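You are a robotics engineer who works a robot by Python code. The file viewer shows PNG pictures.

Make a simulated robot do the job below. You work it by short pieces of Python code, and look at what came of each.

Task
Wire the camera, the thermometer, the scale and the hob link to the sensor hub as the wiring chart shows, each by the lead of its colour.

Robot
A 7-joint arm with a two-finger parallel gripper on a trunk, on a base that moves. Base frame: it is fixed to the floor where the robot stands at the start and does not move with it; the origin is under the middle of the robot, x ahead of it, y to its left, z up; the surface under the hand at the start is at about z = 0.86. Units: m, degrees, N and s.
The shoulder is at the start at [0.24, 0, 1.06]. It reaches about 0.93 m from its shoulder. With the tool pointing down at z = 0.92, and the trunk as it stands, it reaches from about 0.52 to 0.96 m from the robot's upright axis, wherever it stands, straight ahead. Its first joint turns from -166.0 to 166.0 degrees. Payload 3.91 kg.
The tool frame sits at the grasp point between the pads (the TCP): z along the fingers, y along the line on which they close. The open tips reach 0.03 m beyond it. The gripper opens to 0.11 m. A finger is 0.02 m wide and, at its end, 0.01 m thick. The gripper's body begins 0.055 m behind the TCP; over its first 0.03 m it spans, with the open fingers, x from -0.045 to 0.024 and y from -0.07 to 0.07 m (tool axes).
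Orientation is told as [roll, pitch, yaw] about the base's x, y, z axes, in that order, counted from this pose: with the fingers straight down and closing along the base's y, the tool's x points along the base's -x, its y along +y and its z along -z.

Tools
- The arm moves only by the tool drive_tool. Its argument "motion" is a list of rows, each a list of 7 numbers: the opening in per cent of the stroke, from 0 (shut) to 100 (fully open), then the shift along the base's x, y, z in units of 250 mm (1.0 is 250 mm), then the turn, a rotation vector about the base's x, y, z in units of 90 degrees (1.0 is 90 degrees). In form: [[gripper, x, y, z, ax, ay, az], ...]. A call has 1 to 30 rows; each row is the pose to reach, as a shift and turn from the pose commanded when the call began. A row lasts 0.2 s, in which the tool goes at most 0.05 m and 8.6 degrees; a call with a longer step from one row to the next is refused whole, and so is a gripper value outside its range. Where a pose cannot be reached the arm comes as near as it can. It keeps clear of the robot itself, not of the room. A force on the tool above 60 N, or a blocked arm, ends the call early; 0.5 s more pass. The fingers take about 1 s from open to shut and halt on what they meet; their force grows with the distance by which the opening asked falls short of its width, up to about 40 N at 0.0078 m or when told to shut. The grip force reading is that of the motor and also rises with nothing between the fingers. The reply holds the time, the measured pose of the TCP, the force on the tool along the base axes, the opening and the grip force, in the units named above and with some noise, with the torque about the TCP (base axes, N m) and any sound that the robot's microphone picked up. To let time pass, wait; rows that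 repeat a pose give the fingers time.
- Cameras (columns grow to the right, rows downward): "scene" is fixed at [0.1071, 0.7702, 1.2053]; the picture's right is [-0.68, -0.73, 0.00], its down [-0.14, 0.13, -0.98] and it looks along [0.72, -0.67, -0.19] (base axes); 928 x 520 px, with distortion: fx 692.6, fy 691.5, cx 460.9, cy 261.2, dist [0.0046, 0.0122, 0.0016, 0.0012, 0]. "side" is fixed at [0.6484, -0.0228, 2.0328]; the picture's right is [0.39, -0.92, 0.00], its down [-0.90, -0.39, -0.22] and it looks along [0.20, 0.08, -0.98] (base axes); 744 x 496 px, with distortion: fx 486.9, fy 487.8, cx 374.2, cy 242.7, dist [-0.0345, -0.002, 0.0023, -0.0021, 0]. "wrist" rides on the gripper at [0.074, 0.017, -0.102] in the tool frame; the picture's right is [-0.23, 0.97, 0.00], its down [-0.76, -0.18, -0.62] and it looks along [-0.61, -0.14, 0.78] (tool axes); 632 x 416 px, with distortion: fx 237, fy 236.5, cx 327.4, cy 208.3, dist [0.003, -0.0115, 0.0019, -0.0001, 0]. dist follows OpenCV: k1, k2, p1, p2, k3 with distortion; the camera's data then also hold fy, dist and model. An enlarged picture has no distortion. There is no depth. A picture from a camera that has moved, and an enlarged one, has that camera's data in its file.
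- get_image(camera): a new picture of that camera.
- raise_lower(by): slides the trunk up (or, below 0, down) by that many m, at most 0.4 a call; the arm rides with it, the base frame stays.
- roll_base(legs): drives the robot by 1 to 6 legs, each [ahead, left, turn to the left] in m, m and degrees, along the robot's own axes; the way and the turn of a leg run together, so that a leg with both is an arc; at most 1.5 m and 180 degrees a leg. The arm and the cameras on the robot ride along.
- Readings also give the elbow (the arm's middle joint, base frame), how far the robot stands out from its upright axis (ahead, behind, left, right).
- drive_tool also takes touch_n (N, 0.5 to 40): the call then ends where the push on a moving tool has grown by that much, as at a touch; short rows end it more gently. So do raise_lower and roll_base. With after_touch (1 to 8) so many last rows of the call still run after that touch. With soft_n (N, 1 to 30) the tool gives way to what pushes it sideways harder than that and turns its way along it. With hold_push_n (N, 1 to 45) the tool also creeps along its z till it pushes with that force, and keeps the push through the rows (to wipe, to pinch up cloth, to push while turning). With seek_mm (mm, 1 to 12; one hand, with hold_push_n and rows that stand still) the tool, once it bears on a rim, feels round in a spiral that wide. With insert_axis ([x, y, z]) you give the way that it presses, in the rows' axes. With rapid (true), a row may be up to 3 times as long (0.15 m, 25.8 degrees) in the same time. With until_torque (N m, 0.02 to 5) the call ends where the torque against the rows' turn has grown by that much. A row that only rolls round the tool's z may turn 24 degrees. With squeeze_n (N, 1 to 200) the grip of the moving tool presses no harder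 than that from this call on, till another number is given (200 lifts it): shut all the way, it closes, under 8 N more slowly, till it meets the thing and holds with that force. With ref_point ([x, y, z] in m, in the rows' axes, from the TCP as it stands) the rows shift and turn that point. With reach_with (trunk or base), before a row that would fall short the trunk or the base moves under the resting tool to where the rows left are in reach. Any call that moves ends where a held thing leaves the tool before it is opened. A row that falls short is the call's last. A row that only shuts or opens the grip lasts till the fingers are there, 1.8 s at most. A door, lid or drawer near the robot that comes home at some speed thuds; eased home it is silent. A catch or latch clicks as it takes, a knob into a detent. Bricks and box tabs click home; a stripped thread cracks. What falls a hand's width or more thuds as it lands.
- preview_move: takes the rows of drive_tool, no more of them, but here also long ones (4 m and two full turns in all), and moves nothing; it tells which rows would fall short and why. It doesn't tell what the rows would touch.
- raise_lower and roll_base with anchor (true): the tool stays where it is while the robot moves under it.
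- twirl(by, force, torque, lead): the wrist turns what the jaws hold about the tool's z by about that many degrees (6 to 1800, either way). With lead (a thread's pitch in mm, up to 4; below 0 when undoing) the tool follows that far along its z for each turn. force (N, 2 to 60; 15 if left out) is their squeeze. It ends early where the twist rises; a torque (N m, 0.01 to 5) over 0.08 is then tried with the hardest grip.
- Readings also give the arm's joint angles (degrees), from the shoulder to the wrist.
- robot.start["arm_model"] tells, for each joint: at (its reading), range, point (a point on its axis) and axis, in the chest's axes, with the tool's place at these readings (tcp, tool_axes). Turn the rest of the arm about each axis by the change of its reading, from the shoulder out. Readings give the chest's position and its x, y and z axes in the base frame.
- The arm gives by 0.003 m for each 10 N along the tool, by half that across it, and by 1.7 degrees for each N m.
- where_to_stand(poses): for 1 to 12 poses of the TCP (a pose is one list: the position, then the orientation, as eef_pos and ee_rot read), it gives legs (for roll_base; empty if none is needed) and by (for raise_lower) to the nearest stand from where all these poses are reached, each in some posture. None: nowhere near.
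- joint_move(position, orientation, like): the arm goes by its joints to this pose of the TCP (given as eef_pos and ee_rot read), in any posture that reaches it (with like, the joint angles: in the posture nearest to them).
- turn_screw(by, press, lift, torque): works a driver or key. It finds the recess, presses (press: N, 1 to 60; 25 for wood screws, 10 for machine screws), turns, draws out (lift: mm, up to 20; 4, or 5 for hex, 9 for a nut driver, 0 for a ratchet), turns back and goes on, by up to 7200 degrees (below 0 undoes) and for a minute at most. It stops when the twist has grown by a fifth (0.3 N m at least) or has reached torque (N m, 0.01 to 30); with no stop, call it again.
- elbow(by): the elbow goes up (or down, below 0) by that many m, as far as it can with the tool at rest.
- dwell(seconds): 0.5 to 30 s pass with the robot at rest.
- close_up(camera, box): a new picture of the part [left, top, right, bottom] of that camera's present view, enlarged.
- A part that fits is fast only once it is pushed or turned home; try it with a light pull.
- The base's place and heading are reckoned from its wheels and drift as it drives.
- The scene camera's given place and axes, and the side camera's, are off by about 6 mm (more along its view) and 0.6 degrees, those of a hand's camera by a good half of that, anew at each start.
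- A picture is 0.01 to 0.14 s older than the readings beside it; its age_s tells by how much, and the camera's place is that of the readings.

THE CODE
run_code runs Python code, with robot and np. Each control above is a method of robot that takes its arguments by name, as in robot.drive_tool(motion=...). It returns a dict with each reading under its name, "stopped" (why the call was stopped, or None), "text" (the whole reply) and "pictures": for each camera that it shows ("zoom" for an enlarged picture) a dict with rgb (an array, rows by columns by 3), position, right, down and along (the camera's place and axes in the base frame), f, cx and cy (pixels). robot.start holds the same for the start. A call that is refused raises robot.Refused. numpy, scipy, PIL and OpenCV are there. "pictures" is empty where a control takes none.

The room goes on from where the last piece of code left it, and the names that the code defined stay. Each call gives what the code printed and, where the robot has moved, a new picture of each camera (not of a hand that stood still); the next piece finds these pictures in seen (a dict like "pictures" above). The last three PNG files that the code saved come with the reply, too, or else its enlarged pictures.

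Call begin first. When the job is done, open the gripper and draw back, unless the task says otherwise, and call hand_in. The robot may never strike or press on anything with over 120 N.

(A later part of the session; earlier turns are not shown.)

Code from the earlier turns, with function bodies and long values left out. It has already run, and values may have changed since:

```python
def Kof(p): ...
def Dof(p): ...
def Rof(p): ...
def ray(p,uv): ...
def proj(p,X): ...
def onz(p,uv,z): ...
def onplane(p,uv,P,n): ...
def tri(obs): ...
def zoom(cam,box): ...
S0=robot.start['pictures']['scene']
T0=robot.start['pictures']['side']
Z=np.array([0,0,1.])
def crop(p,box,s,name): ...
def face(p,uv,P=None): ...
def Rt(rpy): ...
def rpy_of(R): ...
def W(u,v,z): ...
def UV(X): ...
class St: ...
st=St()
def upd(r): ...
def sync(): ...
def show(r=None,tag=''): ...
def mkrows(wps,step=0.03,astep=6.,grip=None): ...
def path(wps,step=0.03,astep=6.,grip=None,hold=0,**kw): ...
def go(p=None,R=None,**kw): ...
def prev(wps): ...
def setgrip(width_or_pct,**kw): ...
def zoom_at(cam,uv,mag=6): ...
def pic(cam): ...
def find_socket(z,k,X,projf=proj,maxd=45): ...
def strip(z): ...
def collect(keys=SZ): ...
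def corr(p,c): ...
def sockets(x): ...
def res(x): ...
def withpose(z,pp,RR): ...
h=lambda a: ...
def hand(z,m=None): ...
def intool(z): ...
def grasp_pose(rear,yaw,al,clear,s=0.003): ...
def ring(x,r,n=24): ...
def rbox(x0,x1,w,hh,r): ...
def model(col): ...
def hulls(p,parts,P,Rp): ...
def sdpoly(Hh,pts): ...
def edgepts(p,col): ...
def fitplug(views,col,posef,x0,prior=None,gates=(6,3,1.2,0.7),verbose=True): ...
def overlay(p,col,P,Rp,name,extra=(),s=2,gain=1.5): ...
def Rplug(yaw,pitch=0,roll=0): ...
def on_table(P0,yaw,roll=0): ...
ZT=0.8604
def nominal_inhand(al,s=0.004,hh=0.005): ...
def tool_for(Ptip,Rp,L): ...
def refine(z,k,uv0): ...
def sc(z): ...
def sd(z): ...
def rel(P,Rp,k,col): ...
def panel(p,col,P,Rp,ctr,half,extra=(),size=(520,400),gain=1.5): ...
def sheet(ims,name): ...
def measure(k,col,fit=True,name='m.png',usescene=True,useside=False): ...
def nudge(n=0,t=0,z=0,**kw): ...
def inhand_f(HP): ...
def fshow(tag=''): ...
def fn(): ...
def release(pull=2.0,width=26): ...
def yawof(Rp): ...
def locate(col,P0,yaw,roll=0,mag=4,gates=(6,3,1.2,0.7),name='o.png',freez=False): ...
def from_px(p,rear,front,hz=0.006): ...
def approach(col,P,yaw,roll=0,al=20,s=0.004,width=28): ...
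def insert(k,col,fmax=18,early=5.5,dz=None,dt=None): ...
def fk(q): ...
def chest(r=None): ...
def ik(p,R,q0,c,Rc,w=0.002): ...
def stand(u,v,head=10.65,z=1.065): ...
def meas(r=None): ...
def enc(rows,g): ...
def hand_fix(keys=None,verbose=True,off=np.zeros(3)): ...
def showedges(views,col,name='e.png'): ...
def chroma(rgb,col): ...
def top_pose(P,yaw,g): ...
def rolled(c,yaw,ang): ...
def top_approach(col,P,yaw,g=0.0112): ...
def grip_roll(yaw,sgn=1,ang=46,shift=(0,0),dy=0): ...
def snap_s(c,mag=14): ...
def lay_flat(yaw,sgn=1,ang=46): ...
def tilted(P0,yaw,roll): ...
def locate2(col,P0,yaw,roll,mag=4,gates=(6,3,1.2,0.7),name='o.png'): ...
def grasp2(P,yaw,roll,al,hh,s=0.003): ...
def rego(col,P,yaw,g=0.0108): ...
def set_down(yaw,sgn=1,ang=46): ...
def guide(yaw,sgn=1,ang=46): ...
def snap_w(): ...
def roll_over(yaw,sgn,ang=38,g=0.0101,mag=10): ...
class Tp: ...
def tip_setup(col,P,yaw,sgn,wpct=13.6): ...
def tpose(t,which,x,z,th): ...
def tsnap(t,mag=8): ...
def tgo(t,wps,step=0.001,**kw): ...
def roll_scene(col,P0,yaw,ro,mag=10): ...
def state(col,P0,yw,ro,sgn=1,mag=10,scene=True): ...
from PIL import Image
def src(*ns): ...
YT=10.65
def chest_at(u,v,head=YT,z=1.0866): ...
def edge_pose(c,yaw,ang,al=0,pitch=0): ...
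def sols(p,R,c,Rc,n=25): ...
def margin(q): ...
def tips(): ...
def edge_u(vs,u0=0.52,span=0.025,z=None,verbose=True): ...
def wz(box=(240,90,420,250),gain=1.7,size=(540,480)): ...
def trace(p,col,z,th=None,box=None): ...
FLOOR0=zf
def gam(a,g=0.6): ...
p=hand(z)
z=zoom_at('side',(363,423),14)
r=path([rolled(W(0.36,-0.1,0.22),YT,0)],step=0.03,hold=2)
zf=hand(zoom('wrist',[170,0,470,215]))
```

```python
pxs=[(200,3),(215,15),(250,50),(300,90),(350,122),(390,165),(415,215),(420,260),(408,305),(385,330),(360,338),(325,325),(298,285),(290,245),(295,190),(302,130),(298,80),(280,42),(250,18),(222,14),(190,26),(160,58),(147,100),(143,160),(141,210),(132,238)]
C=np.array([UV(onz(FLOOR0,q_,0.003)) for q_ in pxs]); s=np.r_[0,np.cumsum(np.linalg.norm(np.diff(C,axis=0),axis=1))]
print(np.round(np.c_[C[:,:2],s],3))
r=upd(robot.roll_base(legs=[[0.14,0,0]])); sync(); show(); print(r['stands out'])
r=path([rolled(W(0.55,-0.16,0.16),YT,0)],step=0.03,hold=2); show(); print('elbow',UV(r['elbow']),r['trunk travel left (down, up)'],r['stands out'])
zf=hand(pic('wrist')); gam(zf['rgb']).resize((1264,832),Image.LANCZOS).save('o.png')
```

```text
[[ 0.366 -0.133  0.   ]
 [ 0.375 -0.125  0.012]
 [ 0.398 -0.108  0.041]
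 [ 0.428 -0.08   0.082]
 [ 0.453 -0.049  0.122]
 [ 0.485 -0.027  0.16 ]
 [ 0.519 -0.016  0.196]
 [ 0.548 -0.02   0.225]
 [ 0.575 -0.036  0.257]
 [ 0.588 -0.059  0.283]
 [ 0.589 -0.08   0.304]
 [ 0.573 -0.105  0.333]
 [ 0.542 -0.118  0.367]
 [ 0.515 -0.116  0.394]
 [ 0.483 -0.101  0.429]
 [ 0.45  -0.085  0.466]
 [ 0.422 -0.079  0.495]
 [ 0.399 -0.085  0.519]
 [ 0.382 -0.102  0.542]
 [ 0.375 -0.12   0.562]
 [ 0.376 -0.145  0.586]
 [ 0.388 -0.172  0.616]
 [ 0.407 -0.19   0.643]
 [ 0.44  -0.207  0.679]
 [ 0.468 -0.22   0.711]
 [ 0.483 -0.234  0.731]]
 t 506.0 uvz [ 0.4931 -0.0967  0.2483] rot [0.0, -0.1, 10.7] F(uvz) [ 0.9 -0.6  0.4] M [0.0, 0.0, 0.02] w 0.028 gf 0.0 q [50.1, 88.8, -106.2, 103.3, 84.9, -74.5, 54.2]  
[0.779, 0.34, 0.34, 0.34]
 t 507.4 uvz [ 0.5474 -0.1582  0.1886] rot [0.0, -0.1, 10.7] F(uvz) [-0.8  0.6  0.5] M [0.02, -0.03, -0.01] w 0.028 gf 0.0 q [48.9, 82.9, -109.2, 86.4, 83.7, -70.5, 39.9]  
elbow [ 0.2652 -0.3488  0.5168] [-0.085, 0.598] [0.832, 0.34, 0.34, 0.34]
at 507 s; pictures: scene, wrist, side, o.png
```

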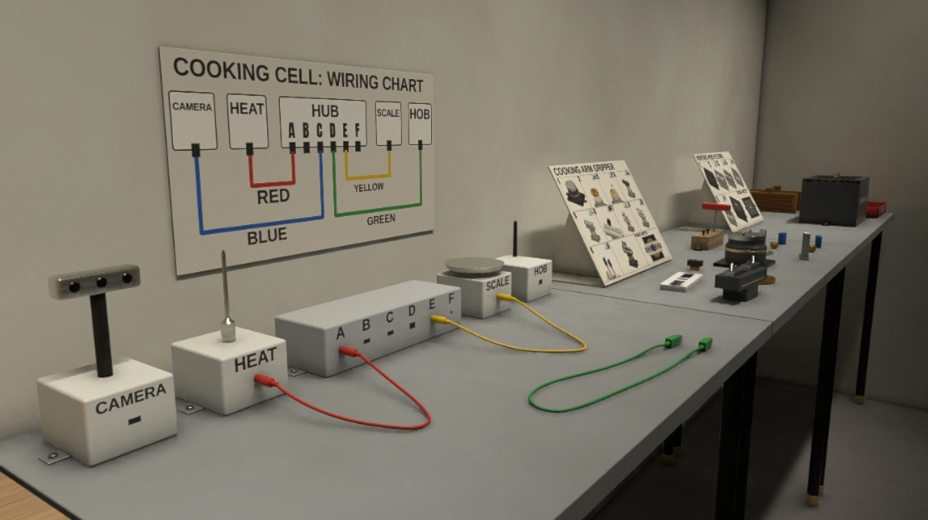

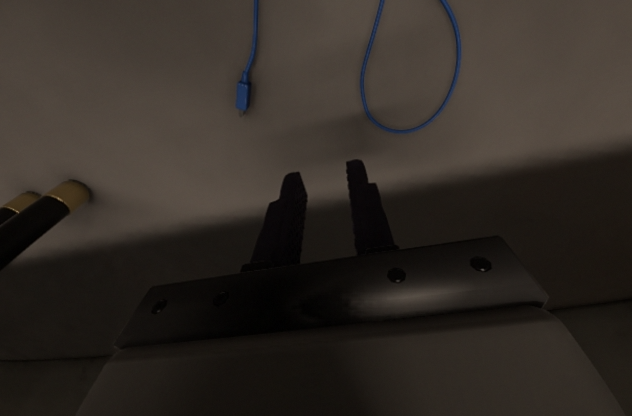

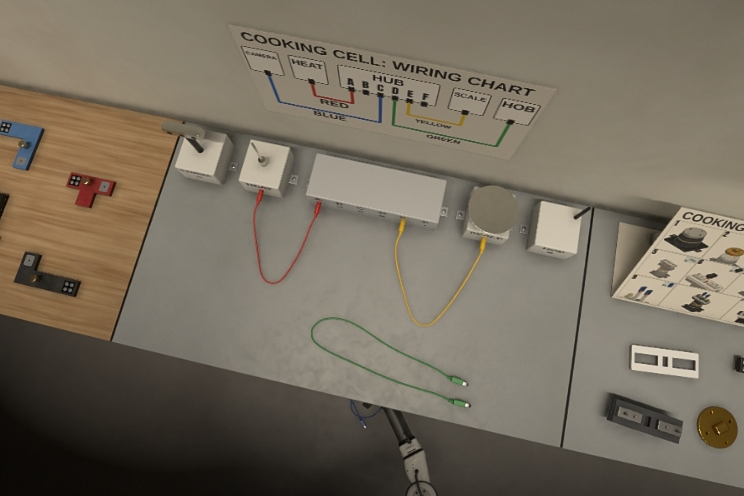

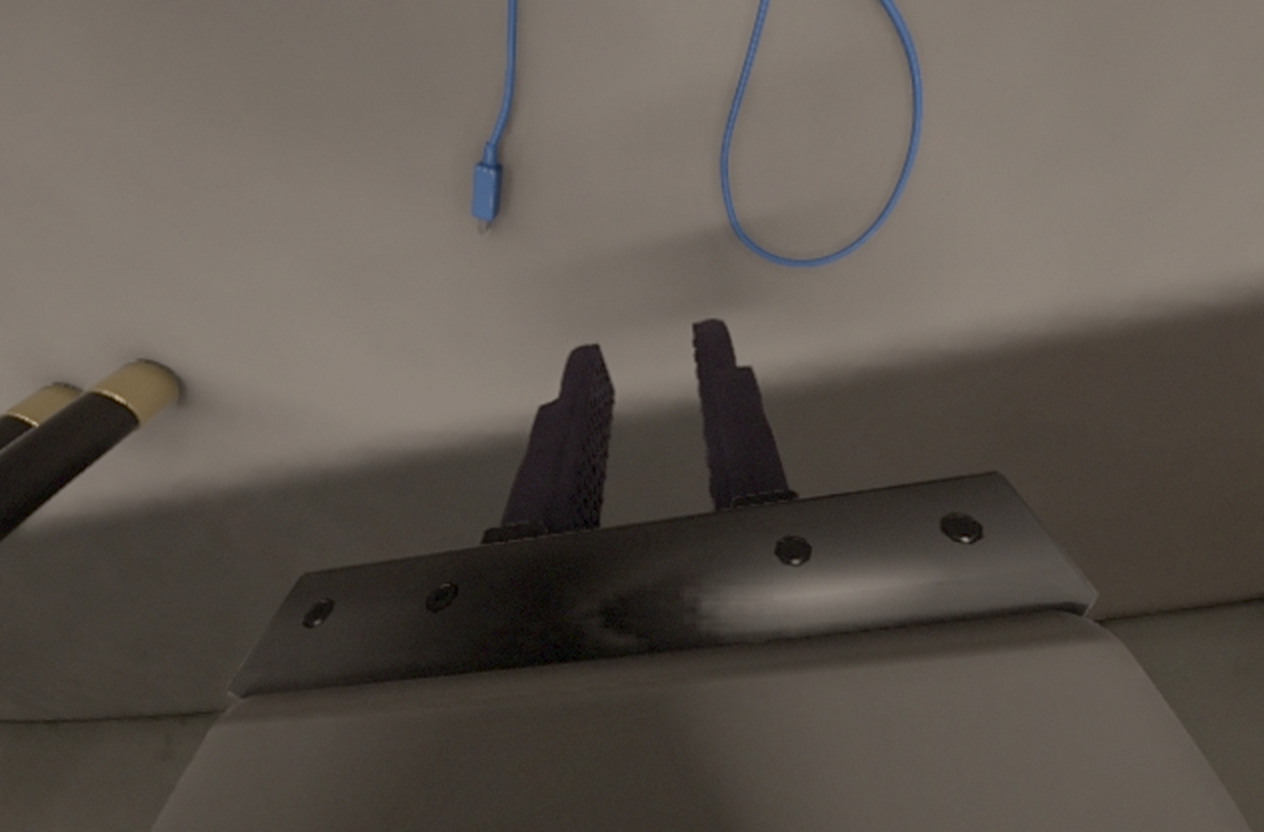

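```python
r=path([rolled(W(0.545,-0.118,0.04),YT+8,0)],step=0.02,grip=20,hold=2); show()
zw=hand(pic('wrist')); G=trace(zw,'blue',0.0022,0.08)
Gs=G[(abs(G[:,0]-0.545)<0.014)&(abs(G[:,1]+0.118)<0.025)]; c=Gs.mean(0); d=np.linalg.svd(Gs-c)[2][0]; d*=np.sign(d[0]); ang=np.degrees(np.arctan2(d[1],d[0])); print(c,ang,len(Gs))
assert len(Gs)>30
r=path([rolled(W(c[0],c[1],0.014),YT+ang,0)],step=0.01,hold=1)
r=go(rolled(W(c[0],c[1],-0.005),YT+ang,0)[0],step=0.0015,touch_n=3.5); fshow('touch')
r=go(st.p+0.0007*Z,hold=2); fshow(); i0=wz(gain=2.5)
r=setgrip(0,squeeze_n=30); r=upd(robot.dwell(seconds=0.5)); show(); sheet([i0,wz(gain=2.5)],'s.png')
```

```text
t 509.4 uvz [ 0.5433 -0.1166  0.069 ] rot [0.0, 0.2, 18.5] F(uvz) [-0.8 -1.   1. ] M [-0.01, 0.01, -0.02] w 0.022 gf 0.1 q [35.5, 80.9, -126.3, 75.1, 90.0, -52.9, 34.9]  
[ 0.5443 -0.1174  0.0022] 1.427551565374361 198
!! stopped: stopped in row 12: the force on the tool changed by as much as was asked; the commanded pose now lies on the row's line, as far along as the tool got
touch uvz [ 541.8 -117.1   30.1] F(n,t,z) [-0.6 -0.8  1.3] M [-0.04, 0.0, 0.05] w 0.022 STOP {}
 uvz [ 541.9 -117.1   30.1] F(n,t,z) [ 0.2 -0.4  0.4] M [-0.02, 0.0, -0.03] w 0.022  {}
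 t 515.6 uvz [ 0.5427 -0.1158  0.0311] rot [0.0, 0.3, 12.0] F(uvz) [-0.2  1.  -0.2] M [0.02, 0.0, -0.02] w 0.0021 gf 40.4 q [29.0, 81.7, -136.3, 69.4, 99.8, -44.1, 38.6]
at 516 s; pictures: scene, wrist, side, s.png
```

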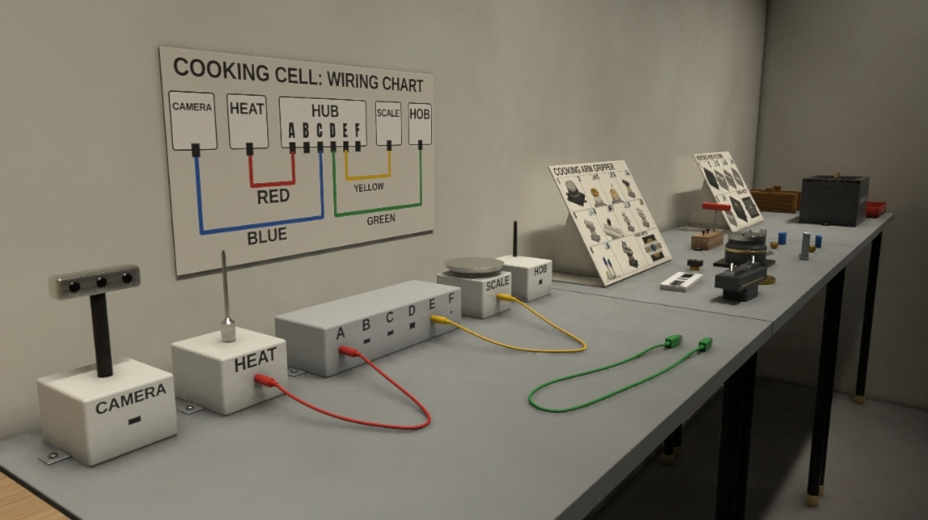

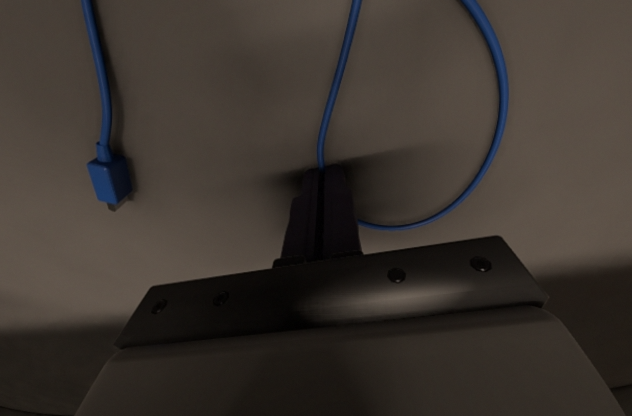

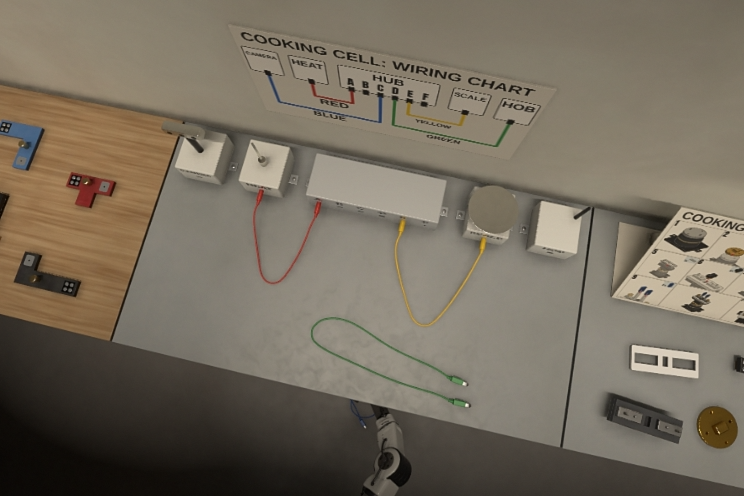

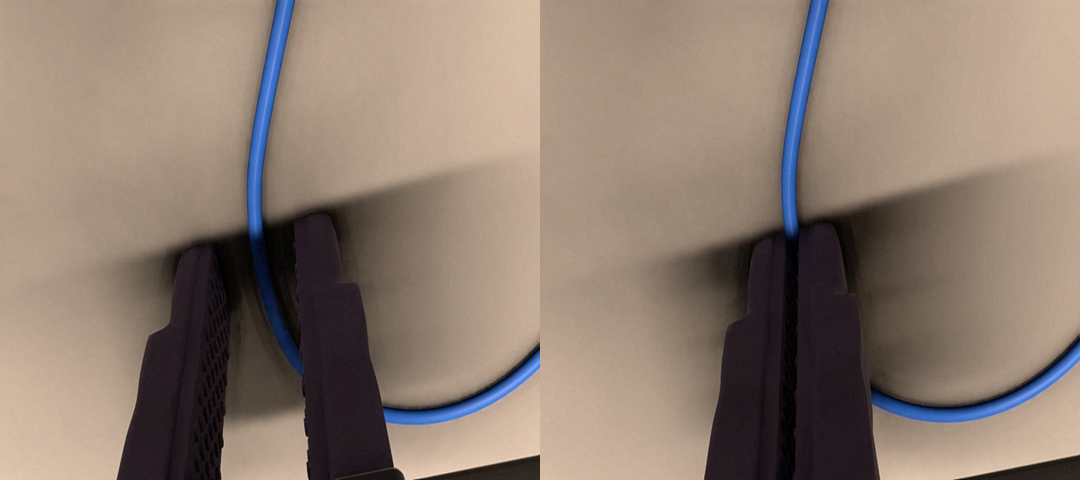

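```python
yb=YT+ang
r=go(st.p+0.03*Z,step=0.005,hold=1); show()
r=path([rolled(W(0.47,-0.12,0.2),yb,0)],step=0.015,hold=1); show()
r=path([rolled(W(0.42,-0.12,0.42),yb,0)],step=0.015,hold=3); r=upd(robot.dwell(seconds=1.5)); show(); print('elbow',UV(r['elbow']),r['trunk travel left (down, up)'],r['stands out'])
gam(pic('wrist')['rgb']).resize((1264,832),Image.LANCZOS).save('o.png')
```

```text
t 517.3 uvz [ 0.5426 -0.1164  0.0611] rot [0.0, 0.3, 12.0] F(uvz) [0.  0.1 0.3] M [0.01, 0.02, -0.01] w 0.0021 gf 40.0 q [33.7, 82.0, -129.6, 74.2, 93.1, -50.1, 41.1]  
 t 520.3 uvz [ 0.4668 -0.1175  0.2288] rot [0.1, -0.2, 12.3] F(uvz) [ 0.7 -0.   0.7] M [-0.02, 0.0, -0.04] w 0.0023 gf 39.5 q [48.9, 101.4, -119.9, 108.2, 92.4, -58.2, 54.1]  
 t 525.7 uvz [ 0.4152 -0.1173  0.4499] rot [0.1, -0.2, 12.3] F(uvz) [-0.3 -0.6 -0.7] M [0.01, -0.05, 0.01] w 0.0023 gf 40.0 q [64.4, 107.7, -86.1, 120.5, 107.2, -84.3, 54.4]  
elbow [ 0.1864 -0.4     0.6785] [-0.084, 0.599] [0.7, 0.34, 0.34, 0.367]
at 526 s; pictures: scene, wrist, side, o.png
```

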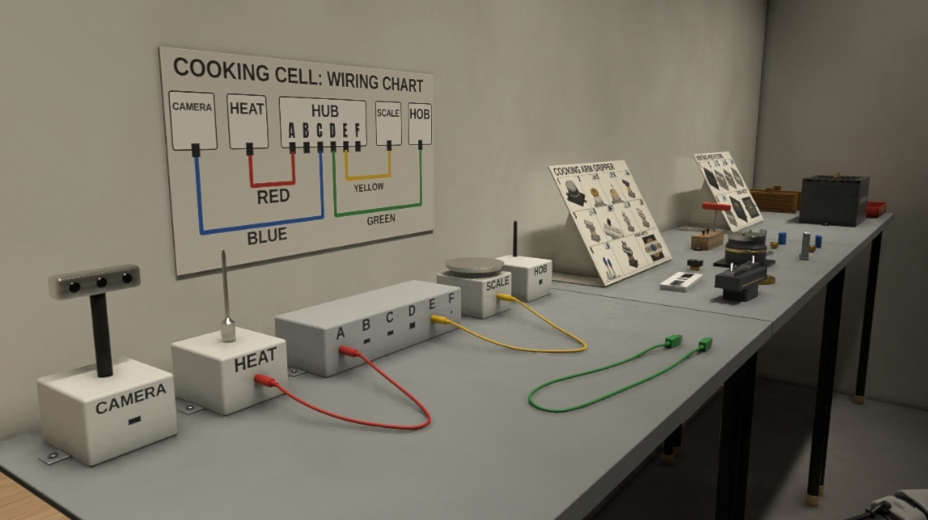

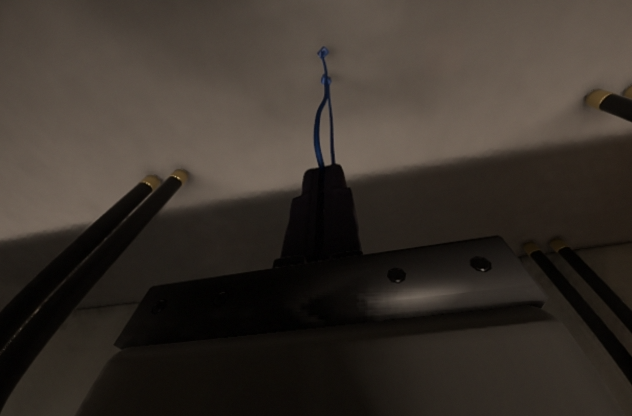

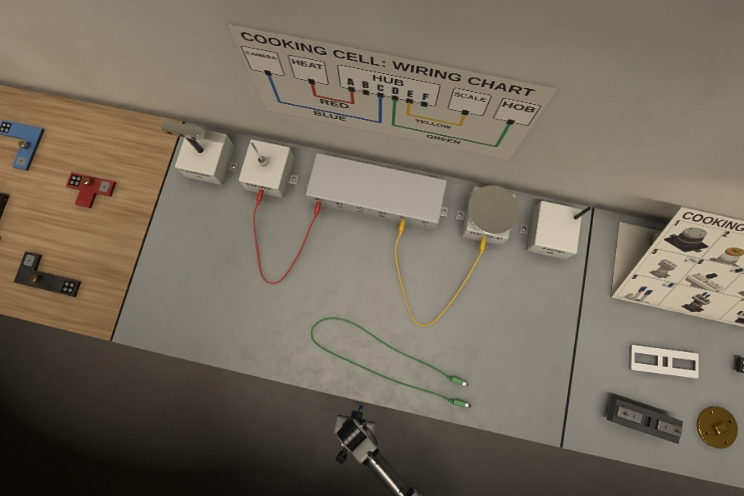

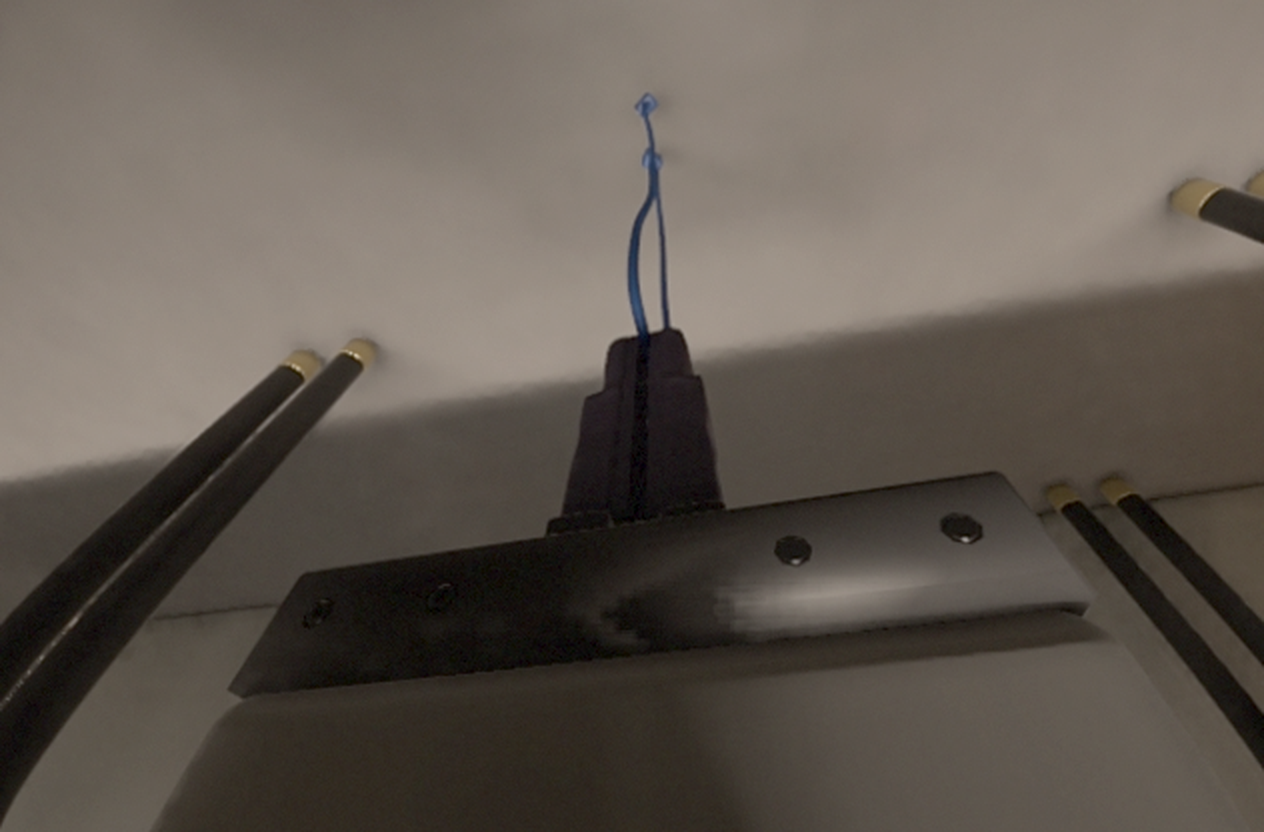

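```python
r=upd(robot.roll_base(legs=[[-0.07,0,0]])); print(r['stands out'],r['width'],UV(r['eef_pos']))
r=upd(robot.raise_lower(by=0.3)); print(r['width'],r['stopped'])
r=upd(robot.raise_lower(by=0.28)); sync(); show(); print(r['trunk travel left (down, up)'])
print([np.round(proj(sc(S0),W(u,v,ZT))) for u,v in((0.75,0.42),(0.74,0.38),(0.7,0.3))])
def tp(u,v,z,yaw,pitch=0,roll=0):
    R=Rt([roll,pitch,yaw]); return W(u,v,z)-R@[0,0,0.03],R
prev([tp(0.36,-0.12,1.15,yb,-20),tp(0.38,-0.12,1.30,yb,-45)])
```

```text
[0.7, 0.34, 0.34, 0.367] 0.0023 [ 0.3464 -0.1182  0.4496]
0.0023 None
 t 536.9 uvz [ 0.3461 -0.1175  1.029 ] rot [0.1, -0.2, 12.4] F(uvz) [-0.2  0.4 -0.1] M [0.04, -0.01, 0.02] w 0.0021 gf 39.9 q [64.4, 107.8, -86.1, 120.4, 107.3, -84.3, 54.3]  
[-0.663, 0.02]
[array([218., 530.]), array([263., 513.]), array([357., 490.])]
every row is in reach
at 537 s; pictures: scene, wrist, side
```

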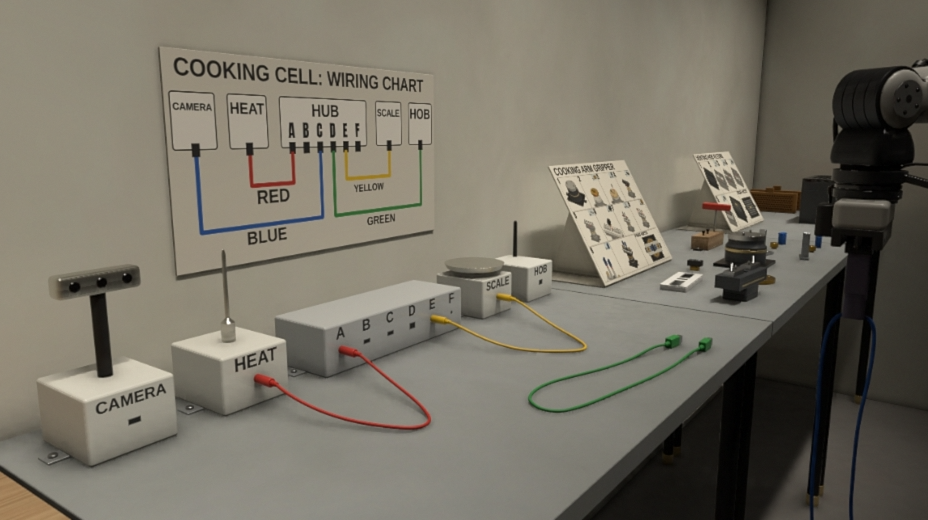

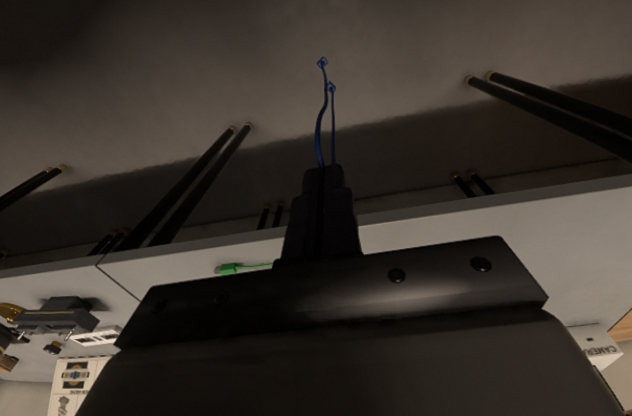

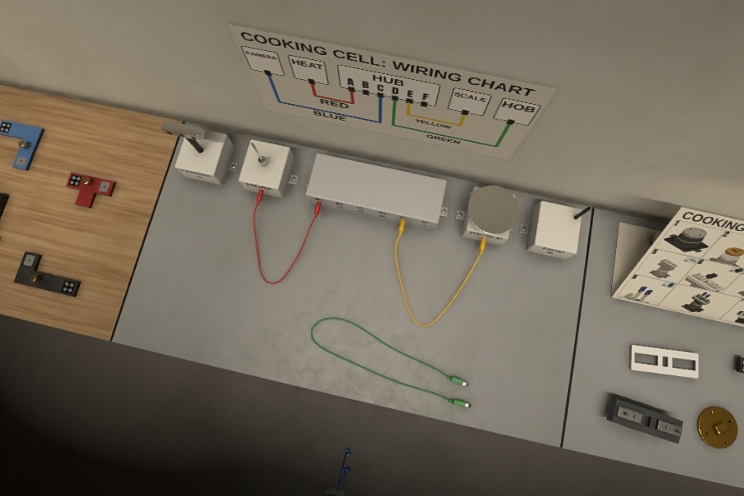

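```python
r=path([tp(0.36,-0.12,1.15,yb,-20),tp(0.38,-0.12,1.31,yb,-45)],step=0.012,astep=3,hold=2); show(); print('elbow',UV(r['elbow']))
r=upd(robot.roll_base(legs=[[0.0,0.25,0]])); sync(); r=upd(robot.dwell(seconds=1.5)); show()
```

```text
t 542.7 uvz [ 0.3554 -0.1194  1.333 ] rot [0.3, -44.8, 11.8] F(uvz) [ 0.1  0.8 -0.3] M [0.02, 0.01, 0.04] w 0.0021 gf 40.8 q [71.2, 111.3, -43.3, 118.3, 95.2, -92.3, 55.9]  
elbow [ 0.0661 -0.4019  1.3007]
 t 546.9 uvz [0.3535 0.1292 1.3301] rot [-0.2, -45.0, 12.2] F(uvz) [-1.  -0.8  0. ] M [0.03, 0.0, 0.01] w 0.0021 gf 40.3 q [71.3, 111.3, -43.3, 118.5, 94.9, -92.2, 55.9]
at 547 s; pictures: scene, wrist, side
```

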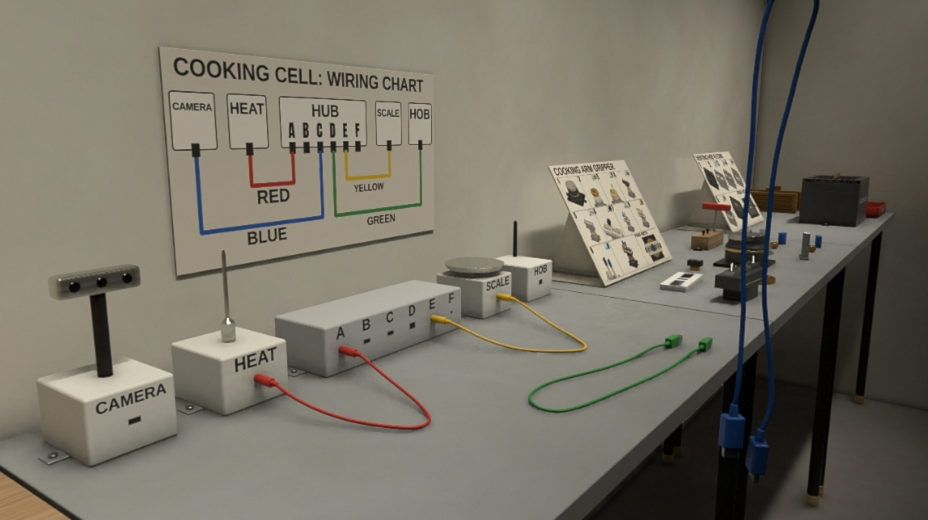

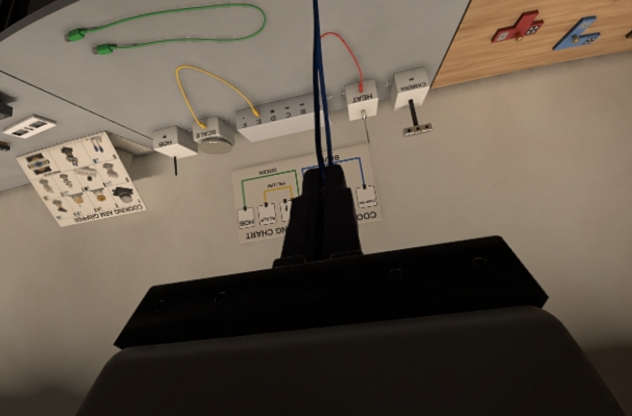

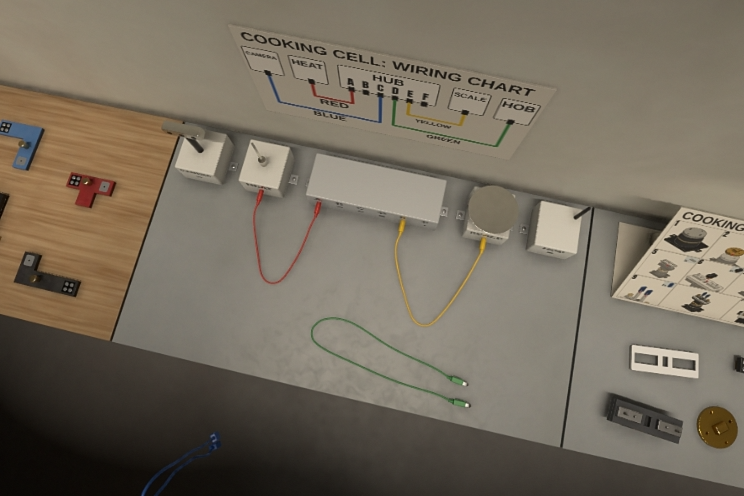

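```python
def tri(obs):
    A=np.zeros((3,3));b=np.zeros(3)
    for p,uv in obs:
        o,d=ray(p,uv); d=d/np.linalg.norm(d); M=np.eye(3)-np.outer(d,d); A+=M; b+=M@o
    return np.linalg.solve(A,b)
X1=tri([(sc(S0),(731,457)),(sd(T0),(217,436))]); X2=tri([(sc(S0),(757,481)),(sd(T0),(216,444))]); print(UV(X1),UV(X2),UV(tips()))
assert min(X1[2],X2[2])>ZT+0.015
r=upd(robot.roll_base(legs=[[0.33,0.0,0]])); sync(); r=upd(robot.dwell(seconds=1.0)); show(); print(UV(list(r['robot x, y, heading'][:2])+[0]))
prev([tp(0.73,0.40,1.30,YT-15,-45),tp(0.70,0.32,1.17,YT-18,-25),tp(0.66,0.22,1.05,YT-20,-10),tp(0.62,0.08,ZT+0.01,YT-20,0)])
```

```text
[0.3911 0.1587 0.9306] [0.3702 0.1597 0.9158] [0.3793 0.1281 1.3104]
 t 552.7 uvz [0.674  0.1363 1.3321] rot [-0.2, -45.0, 12.7] F(uvz) [-0.9 -0.  -0.6] M [0.03, 0.01, 0.03] w 0.0021 gf 39.7 q [71.3, 111.3, -43.3, 118.5, 94.9, -92.2, 55.9]  
[0.015  0.1446 0.    ]
every row is in reach
at 553 s; pictures: scene, wrist, side
```

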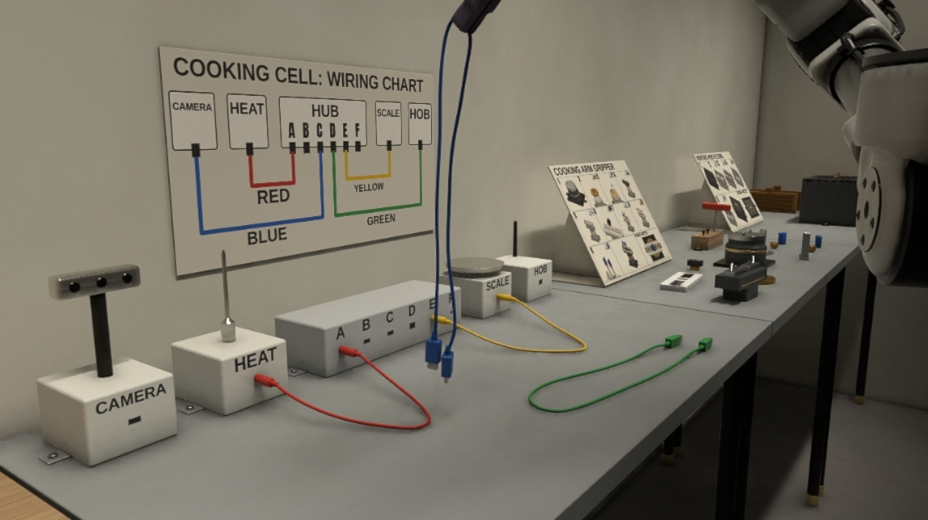

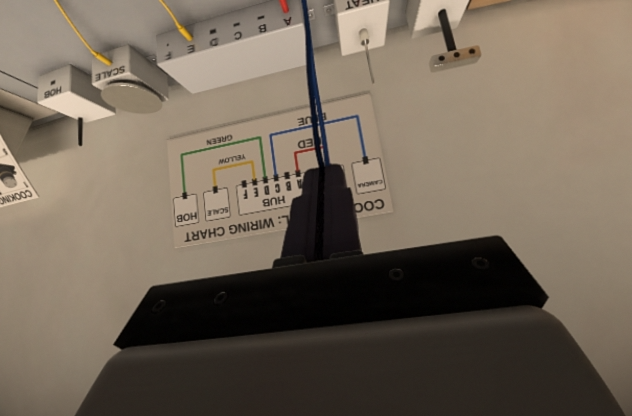

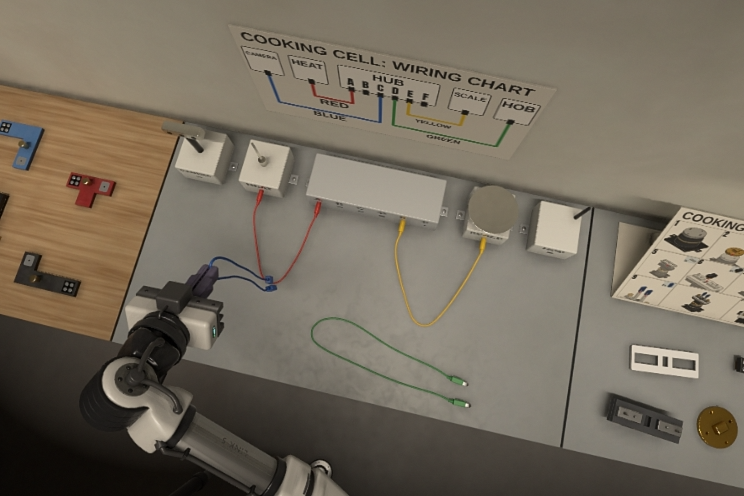

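```python
r=path([tp(0.735,0.37,1.30,YT-15,-45)],step=0.012,astep=3,hold=3); r=upd(robot.dwell(seconds=1.5))
r=path([tp(0.735,0.365,1.262,YT-15,-42),tp(0.725,0.335,1.23,YT-15,-38),tp(0.705,0.275,1.16,YT-17,-28),tp(0.675,0.195,1.06,YT-20,-12)],step=0.008,astep=3,hold=2); show()
```

```text
t 570.3 uvz [0.6649 0.198  1.0897] rot [0.1, -12.1, -9.6] F(uvz) [-0.3  0.4 -0.3] M [0.0, 0.0, -0.02] w 0.0021 gf 39.5 q [54.6, 100.9, -72.1, 123.8, 97.0, -98.7, 91.5]
at 570 s; pictures: scene, wrist, side
```

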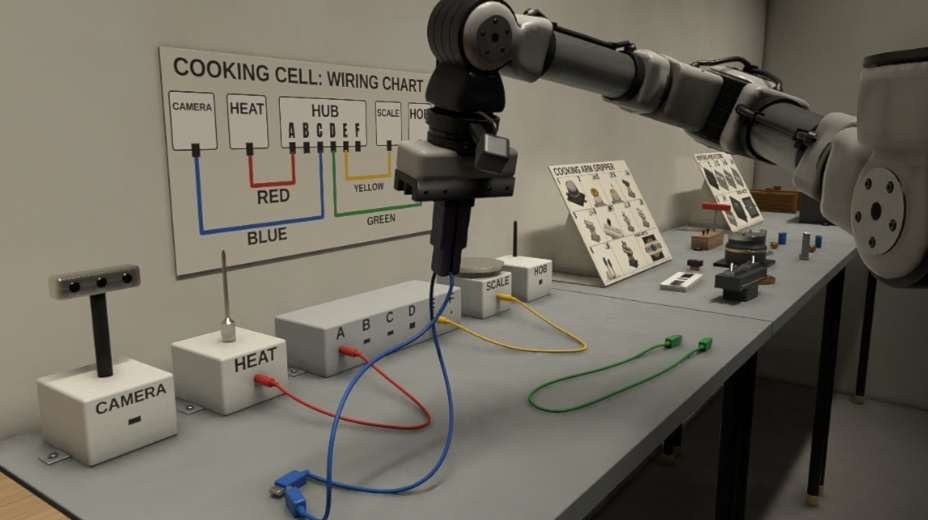

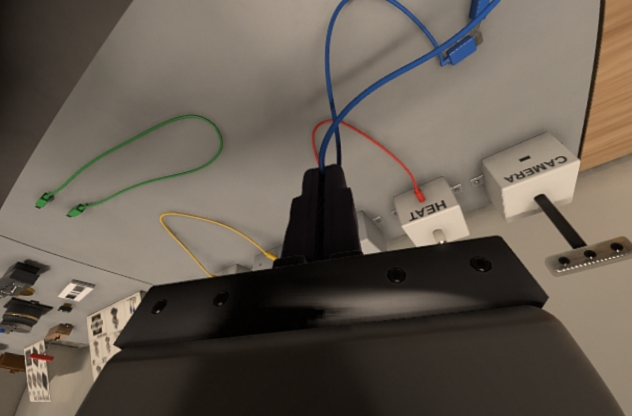

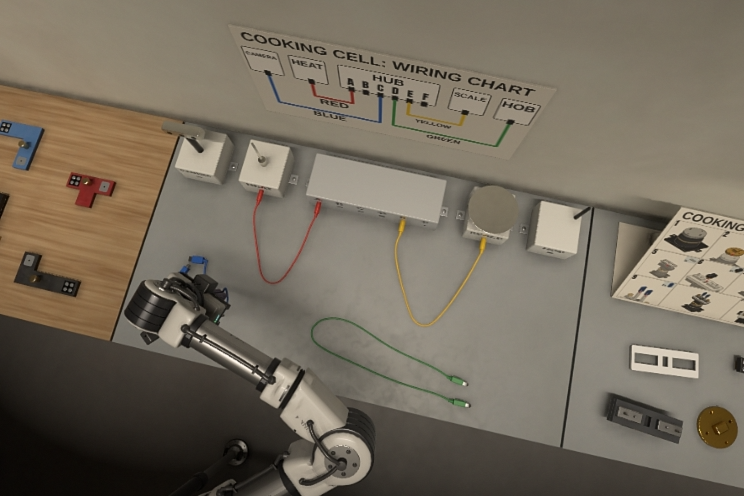

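```python
r=path([tp(0.675,0.10,1.04,YT-15,-5),tp(0.675,0.06,0.96,YT-12,0),tp(0.665,0.06,0.90,YT-12,0)],step=0.008,astep=3,hold=2); show()
```

```text
t 577.9 uvz [0.6623 0.0597 0.9285] rot [-0.1, 0.0, -1.3] F(uvz) [0.2 0.2 0.5] M [-0.06, -0.01, -0.02] w 0.0021 gf 40.6 q [73.2, 88.2, -90.2, 120.9, 88.2, -90.7, 60.4]
at 578 s; pictures: scene, wrist, side
```

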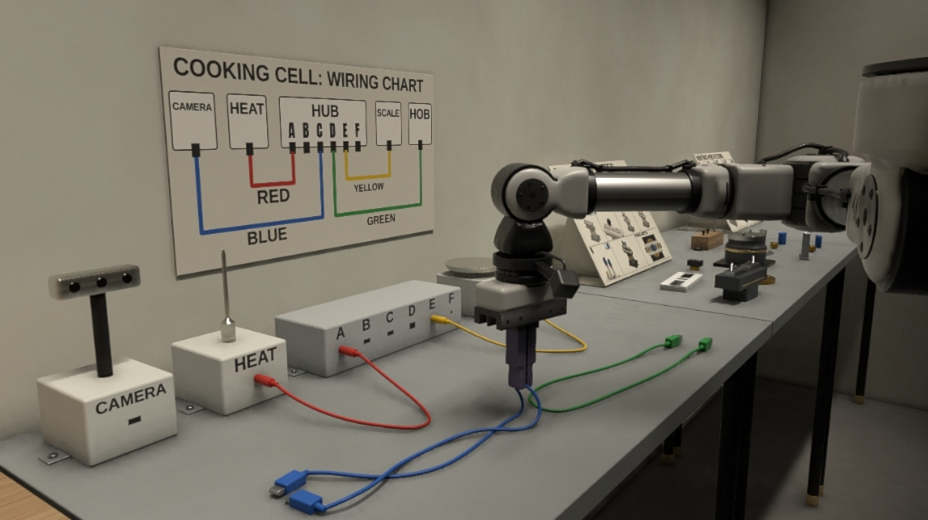

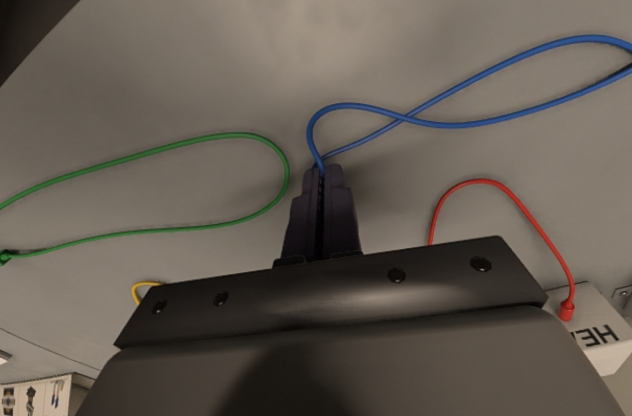

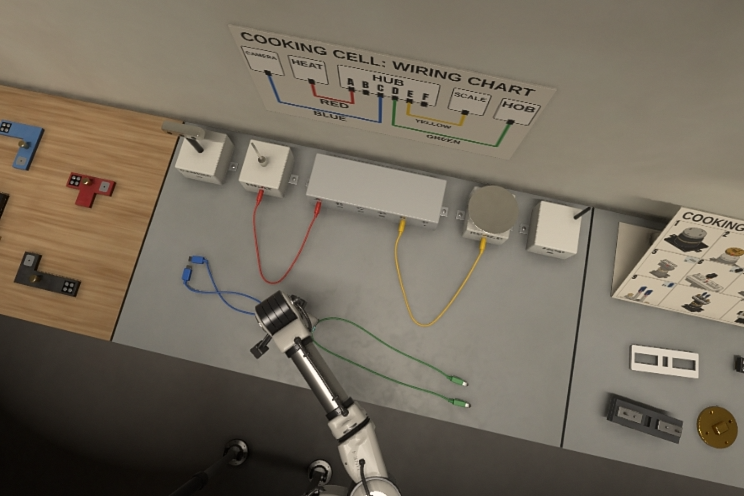

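```python
cP=W(0.72,0.33,ZT+0.006)
def ss(c,mag=6,size=(464,260)): return Image.fromarray(zoom_at('scene',proj(sc(S0),c),mag)['rgb']).resize(size,Image.LANCZOS)
ims=[ss(cP)]
r=path([tp(0.665,0.055,0.88,YT-12,0)],step=0.004,hold=2); ims.append(ss(cP))
r=path([tp(0.665,0.055,ZT+0.006,YT-12,0)],step=0.003,hold=2,touch_n=3); fshow(); ims.append(ss(cP))
sheet(ims,'o.png')
```

```text
uvz [661.4  56.1 896.3] F(n,t,z) [0.4 0.4 0.8] M [-0.01, 0.02, -0.01] w 0.0021  {}
at 581 s; pictures: scene, wrist, side, o.png
```

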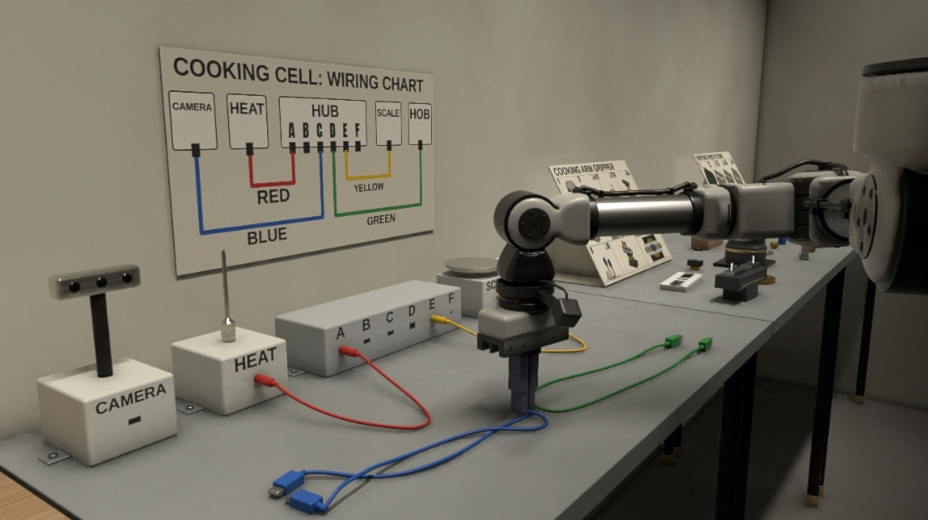

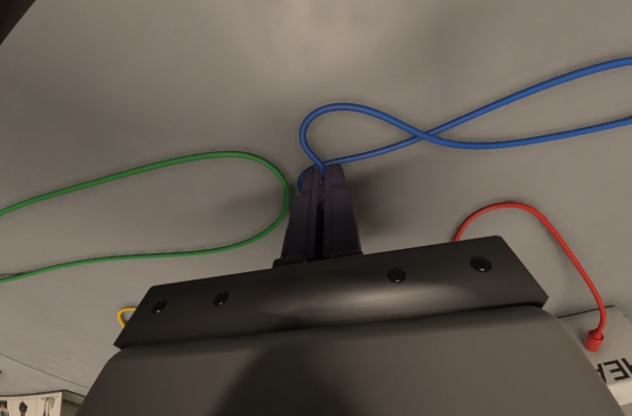

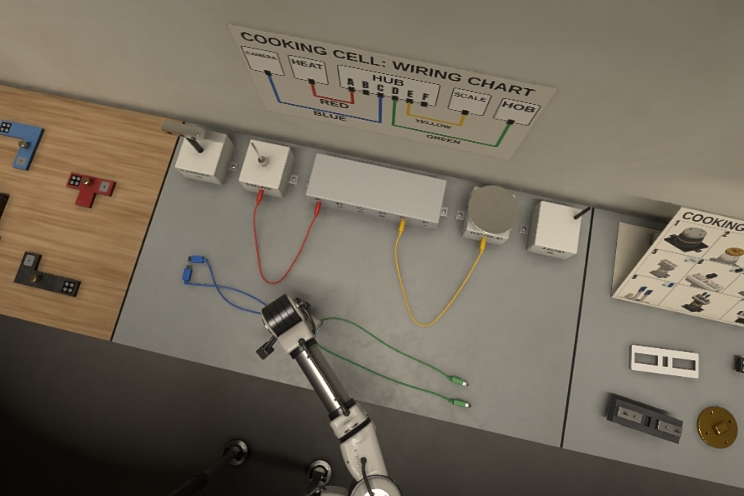

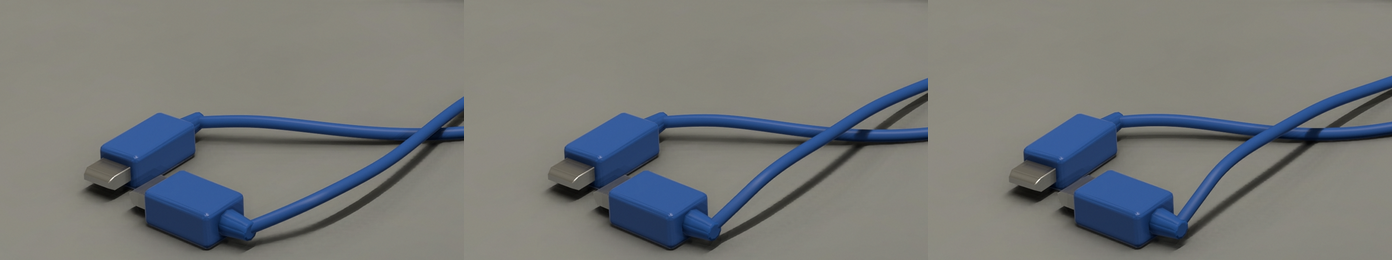

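```python
r=setgrip(9); r=upd(robot.dwell(seconds=0.5)); ims=[ss(cP)]
r=go(st.p+0.03*Z,step=0.006,hold=1); ims.append(ss(cP)); r=go(st.p+0.05*Z,step=0.02,grip=26,hold=2); ims.append(ss(cP)); show(); sheet(ims,'o.png')
z=zoom_at('side',proj(sd(T0),W(0.68,0.22,ZT)),3.5); Image.fromarray(z['rgb']).save('s.png')
```

```text
t 586.6 uvz [0.6604 0.0543 0.9775] rot [-0.1, 0.0, -1.4] F(uvz) [ 0.3 -0.5 -0.1] M [-0.02, 0.01, 0.02] w 0.028 gf 0.1 q [73.9, 90.0, -84.5, 120.8, 92.8, -94.6, 59.7]
at 587 s; pictures: scene, wrist, side, o.png, s.png
```

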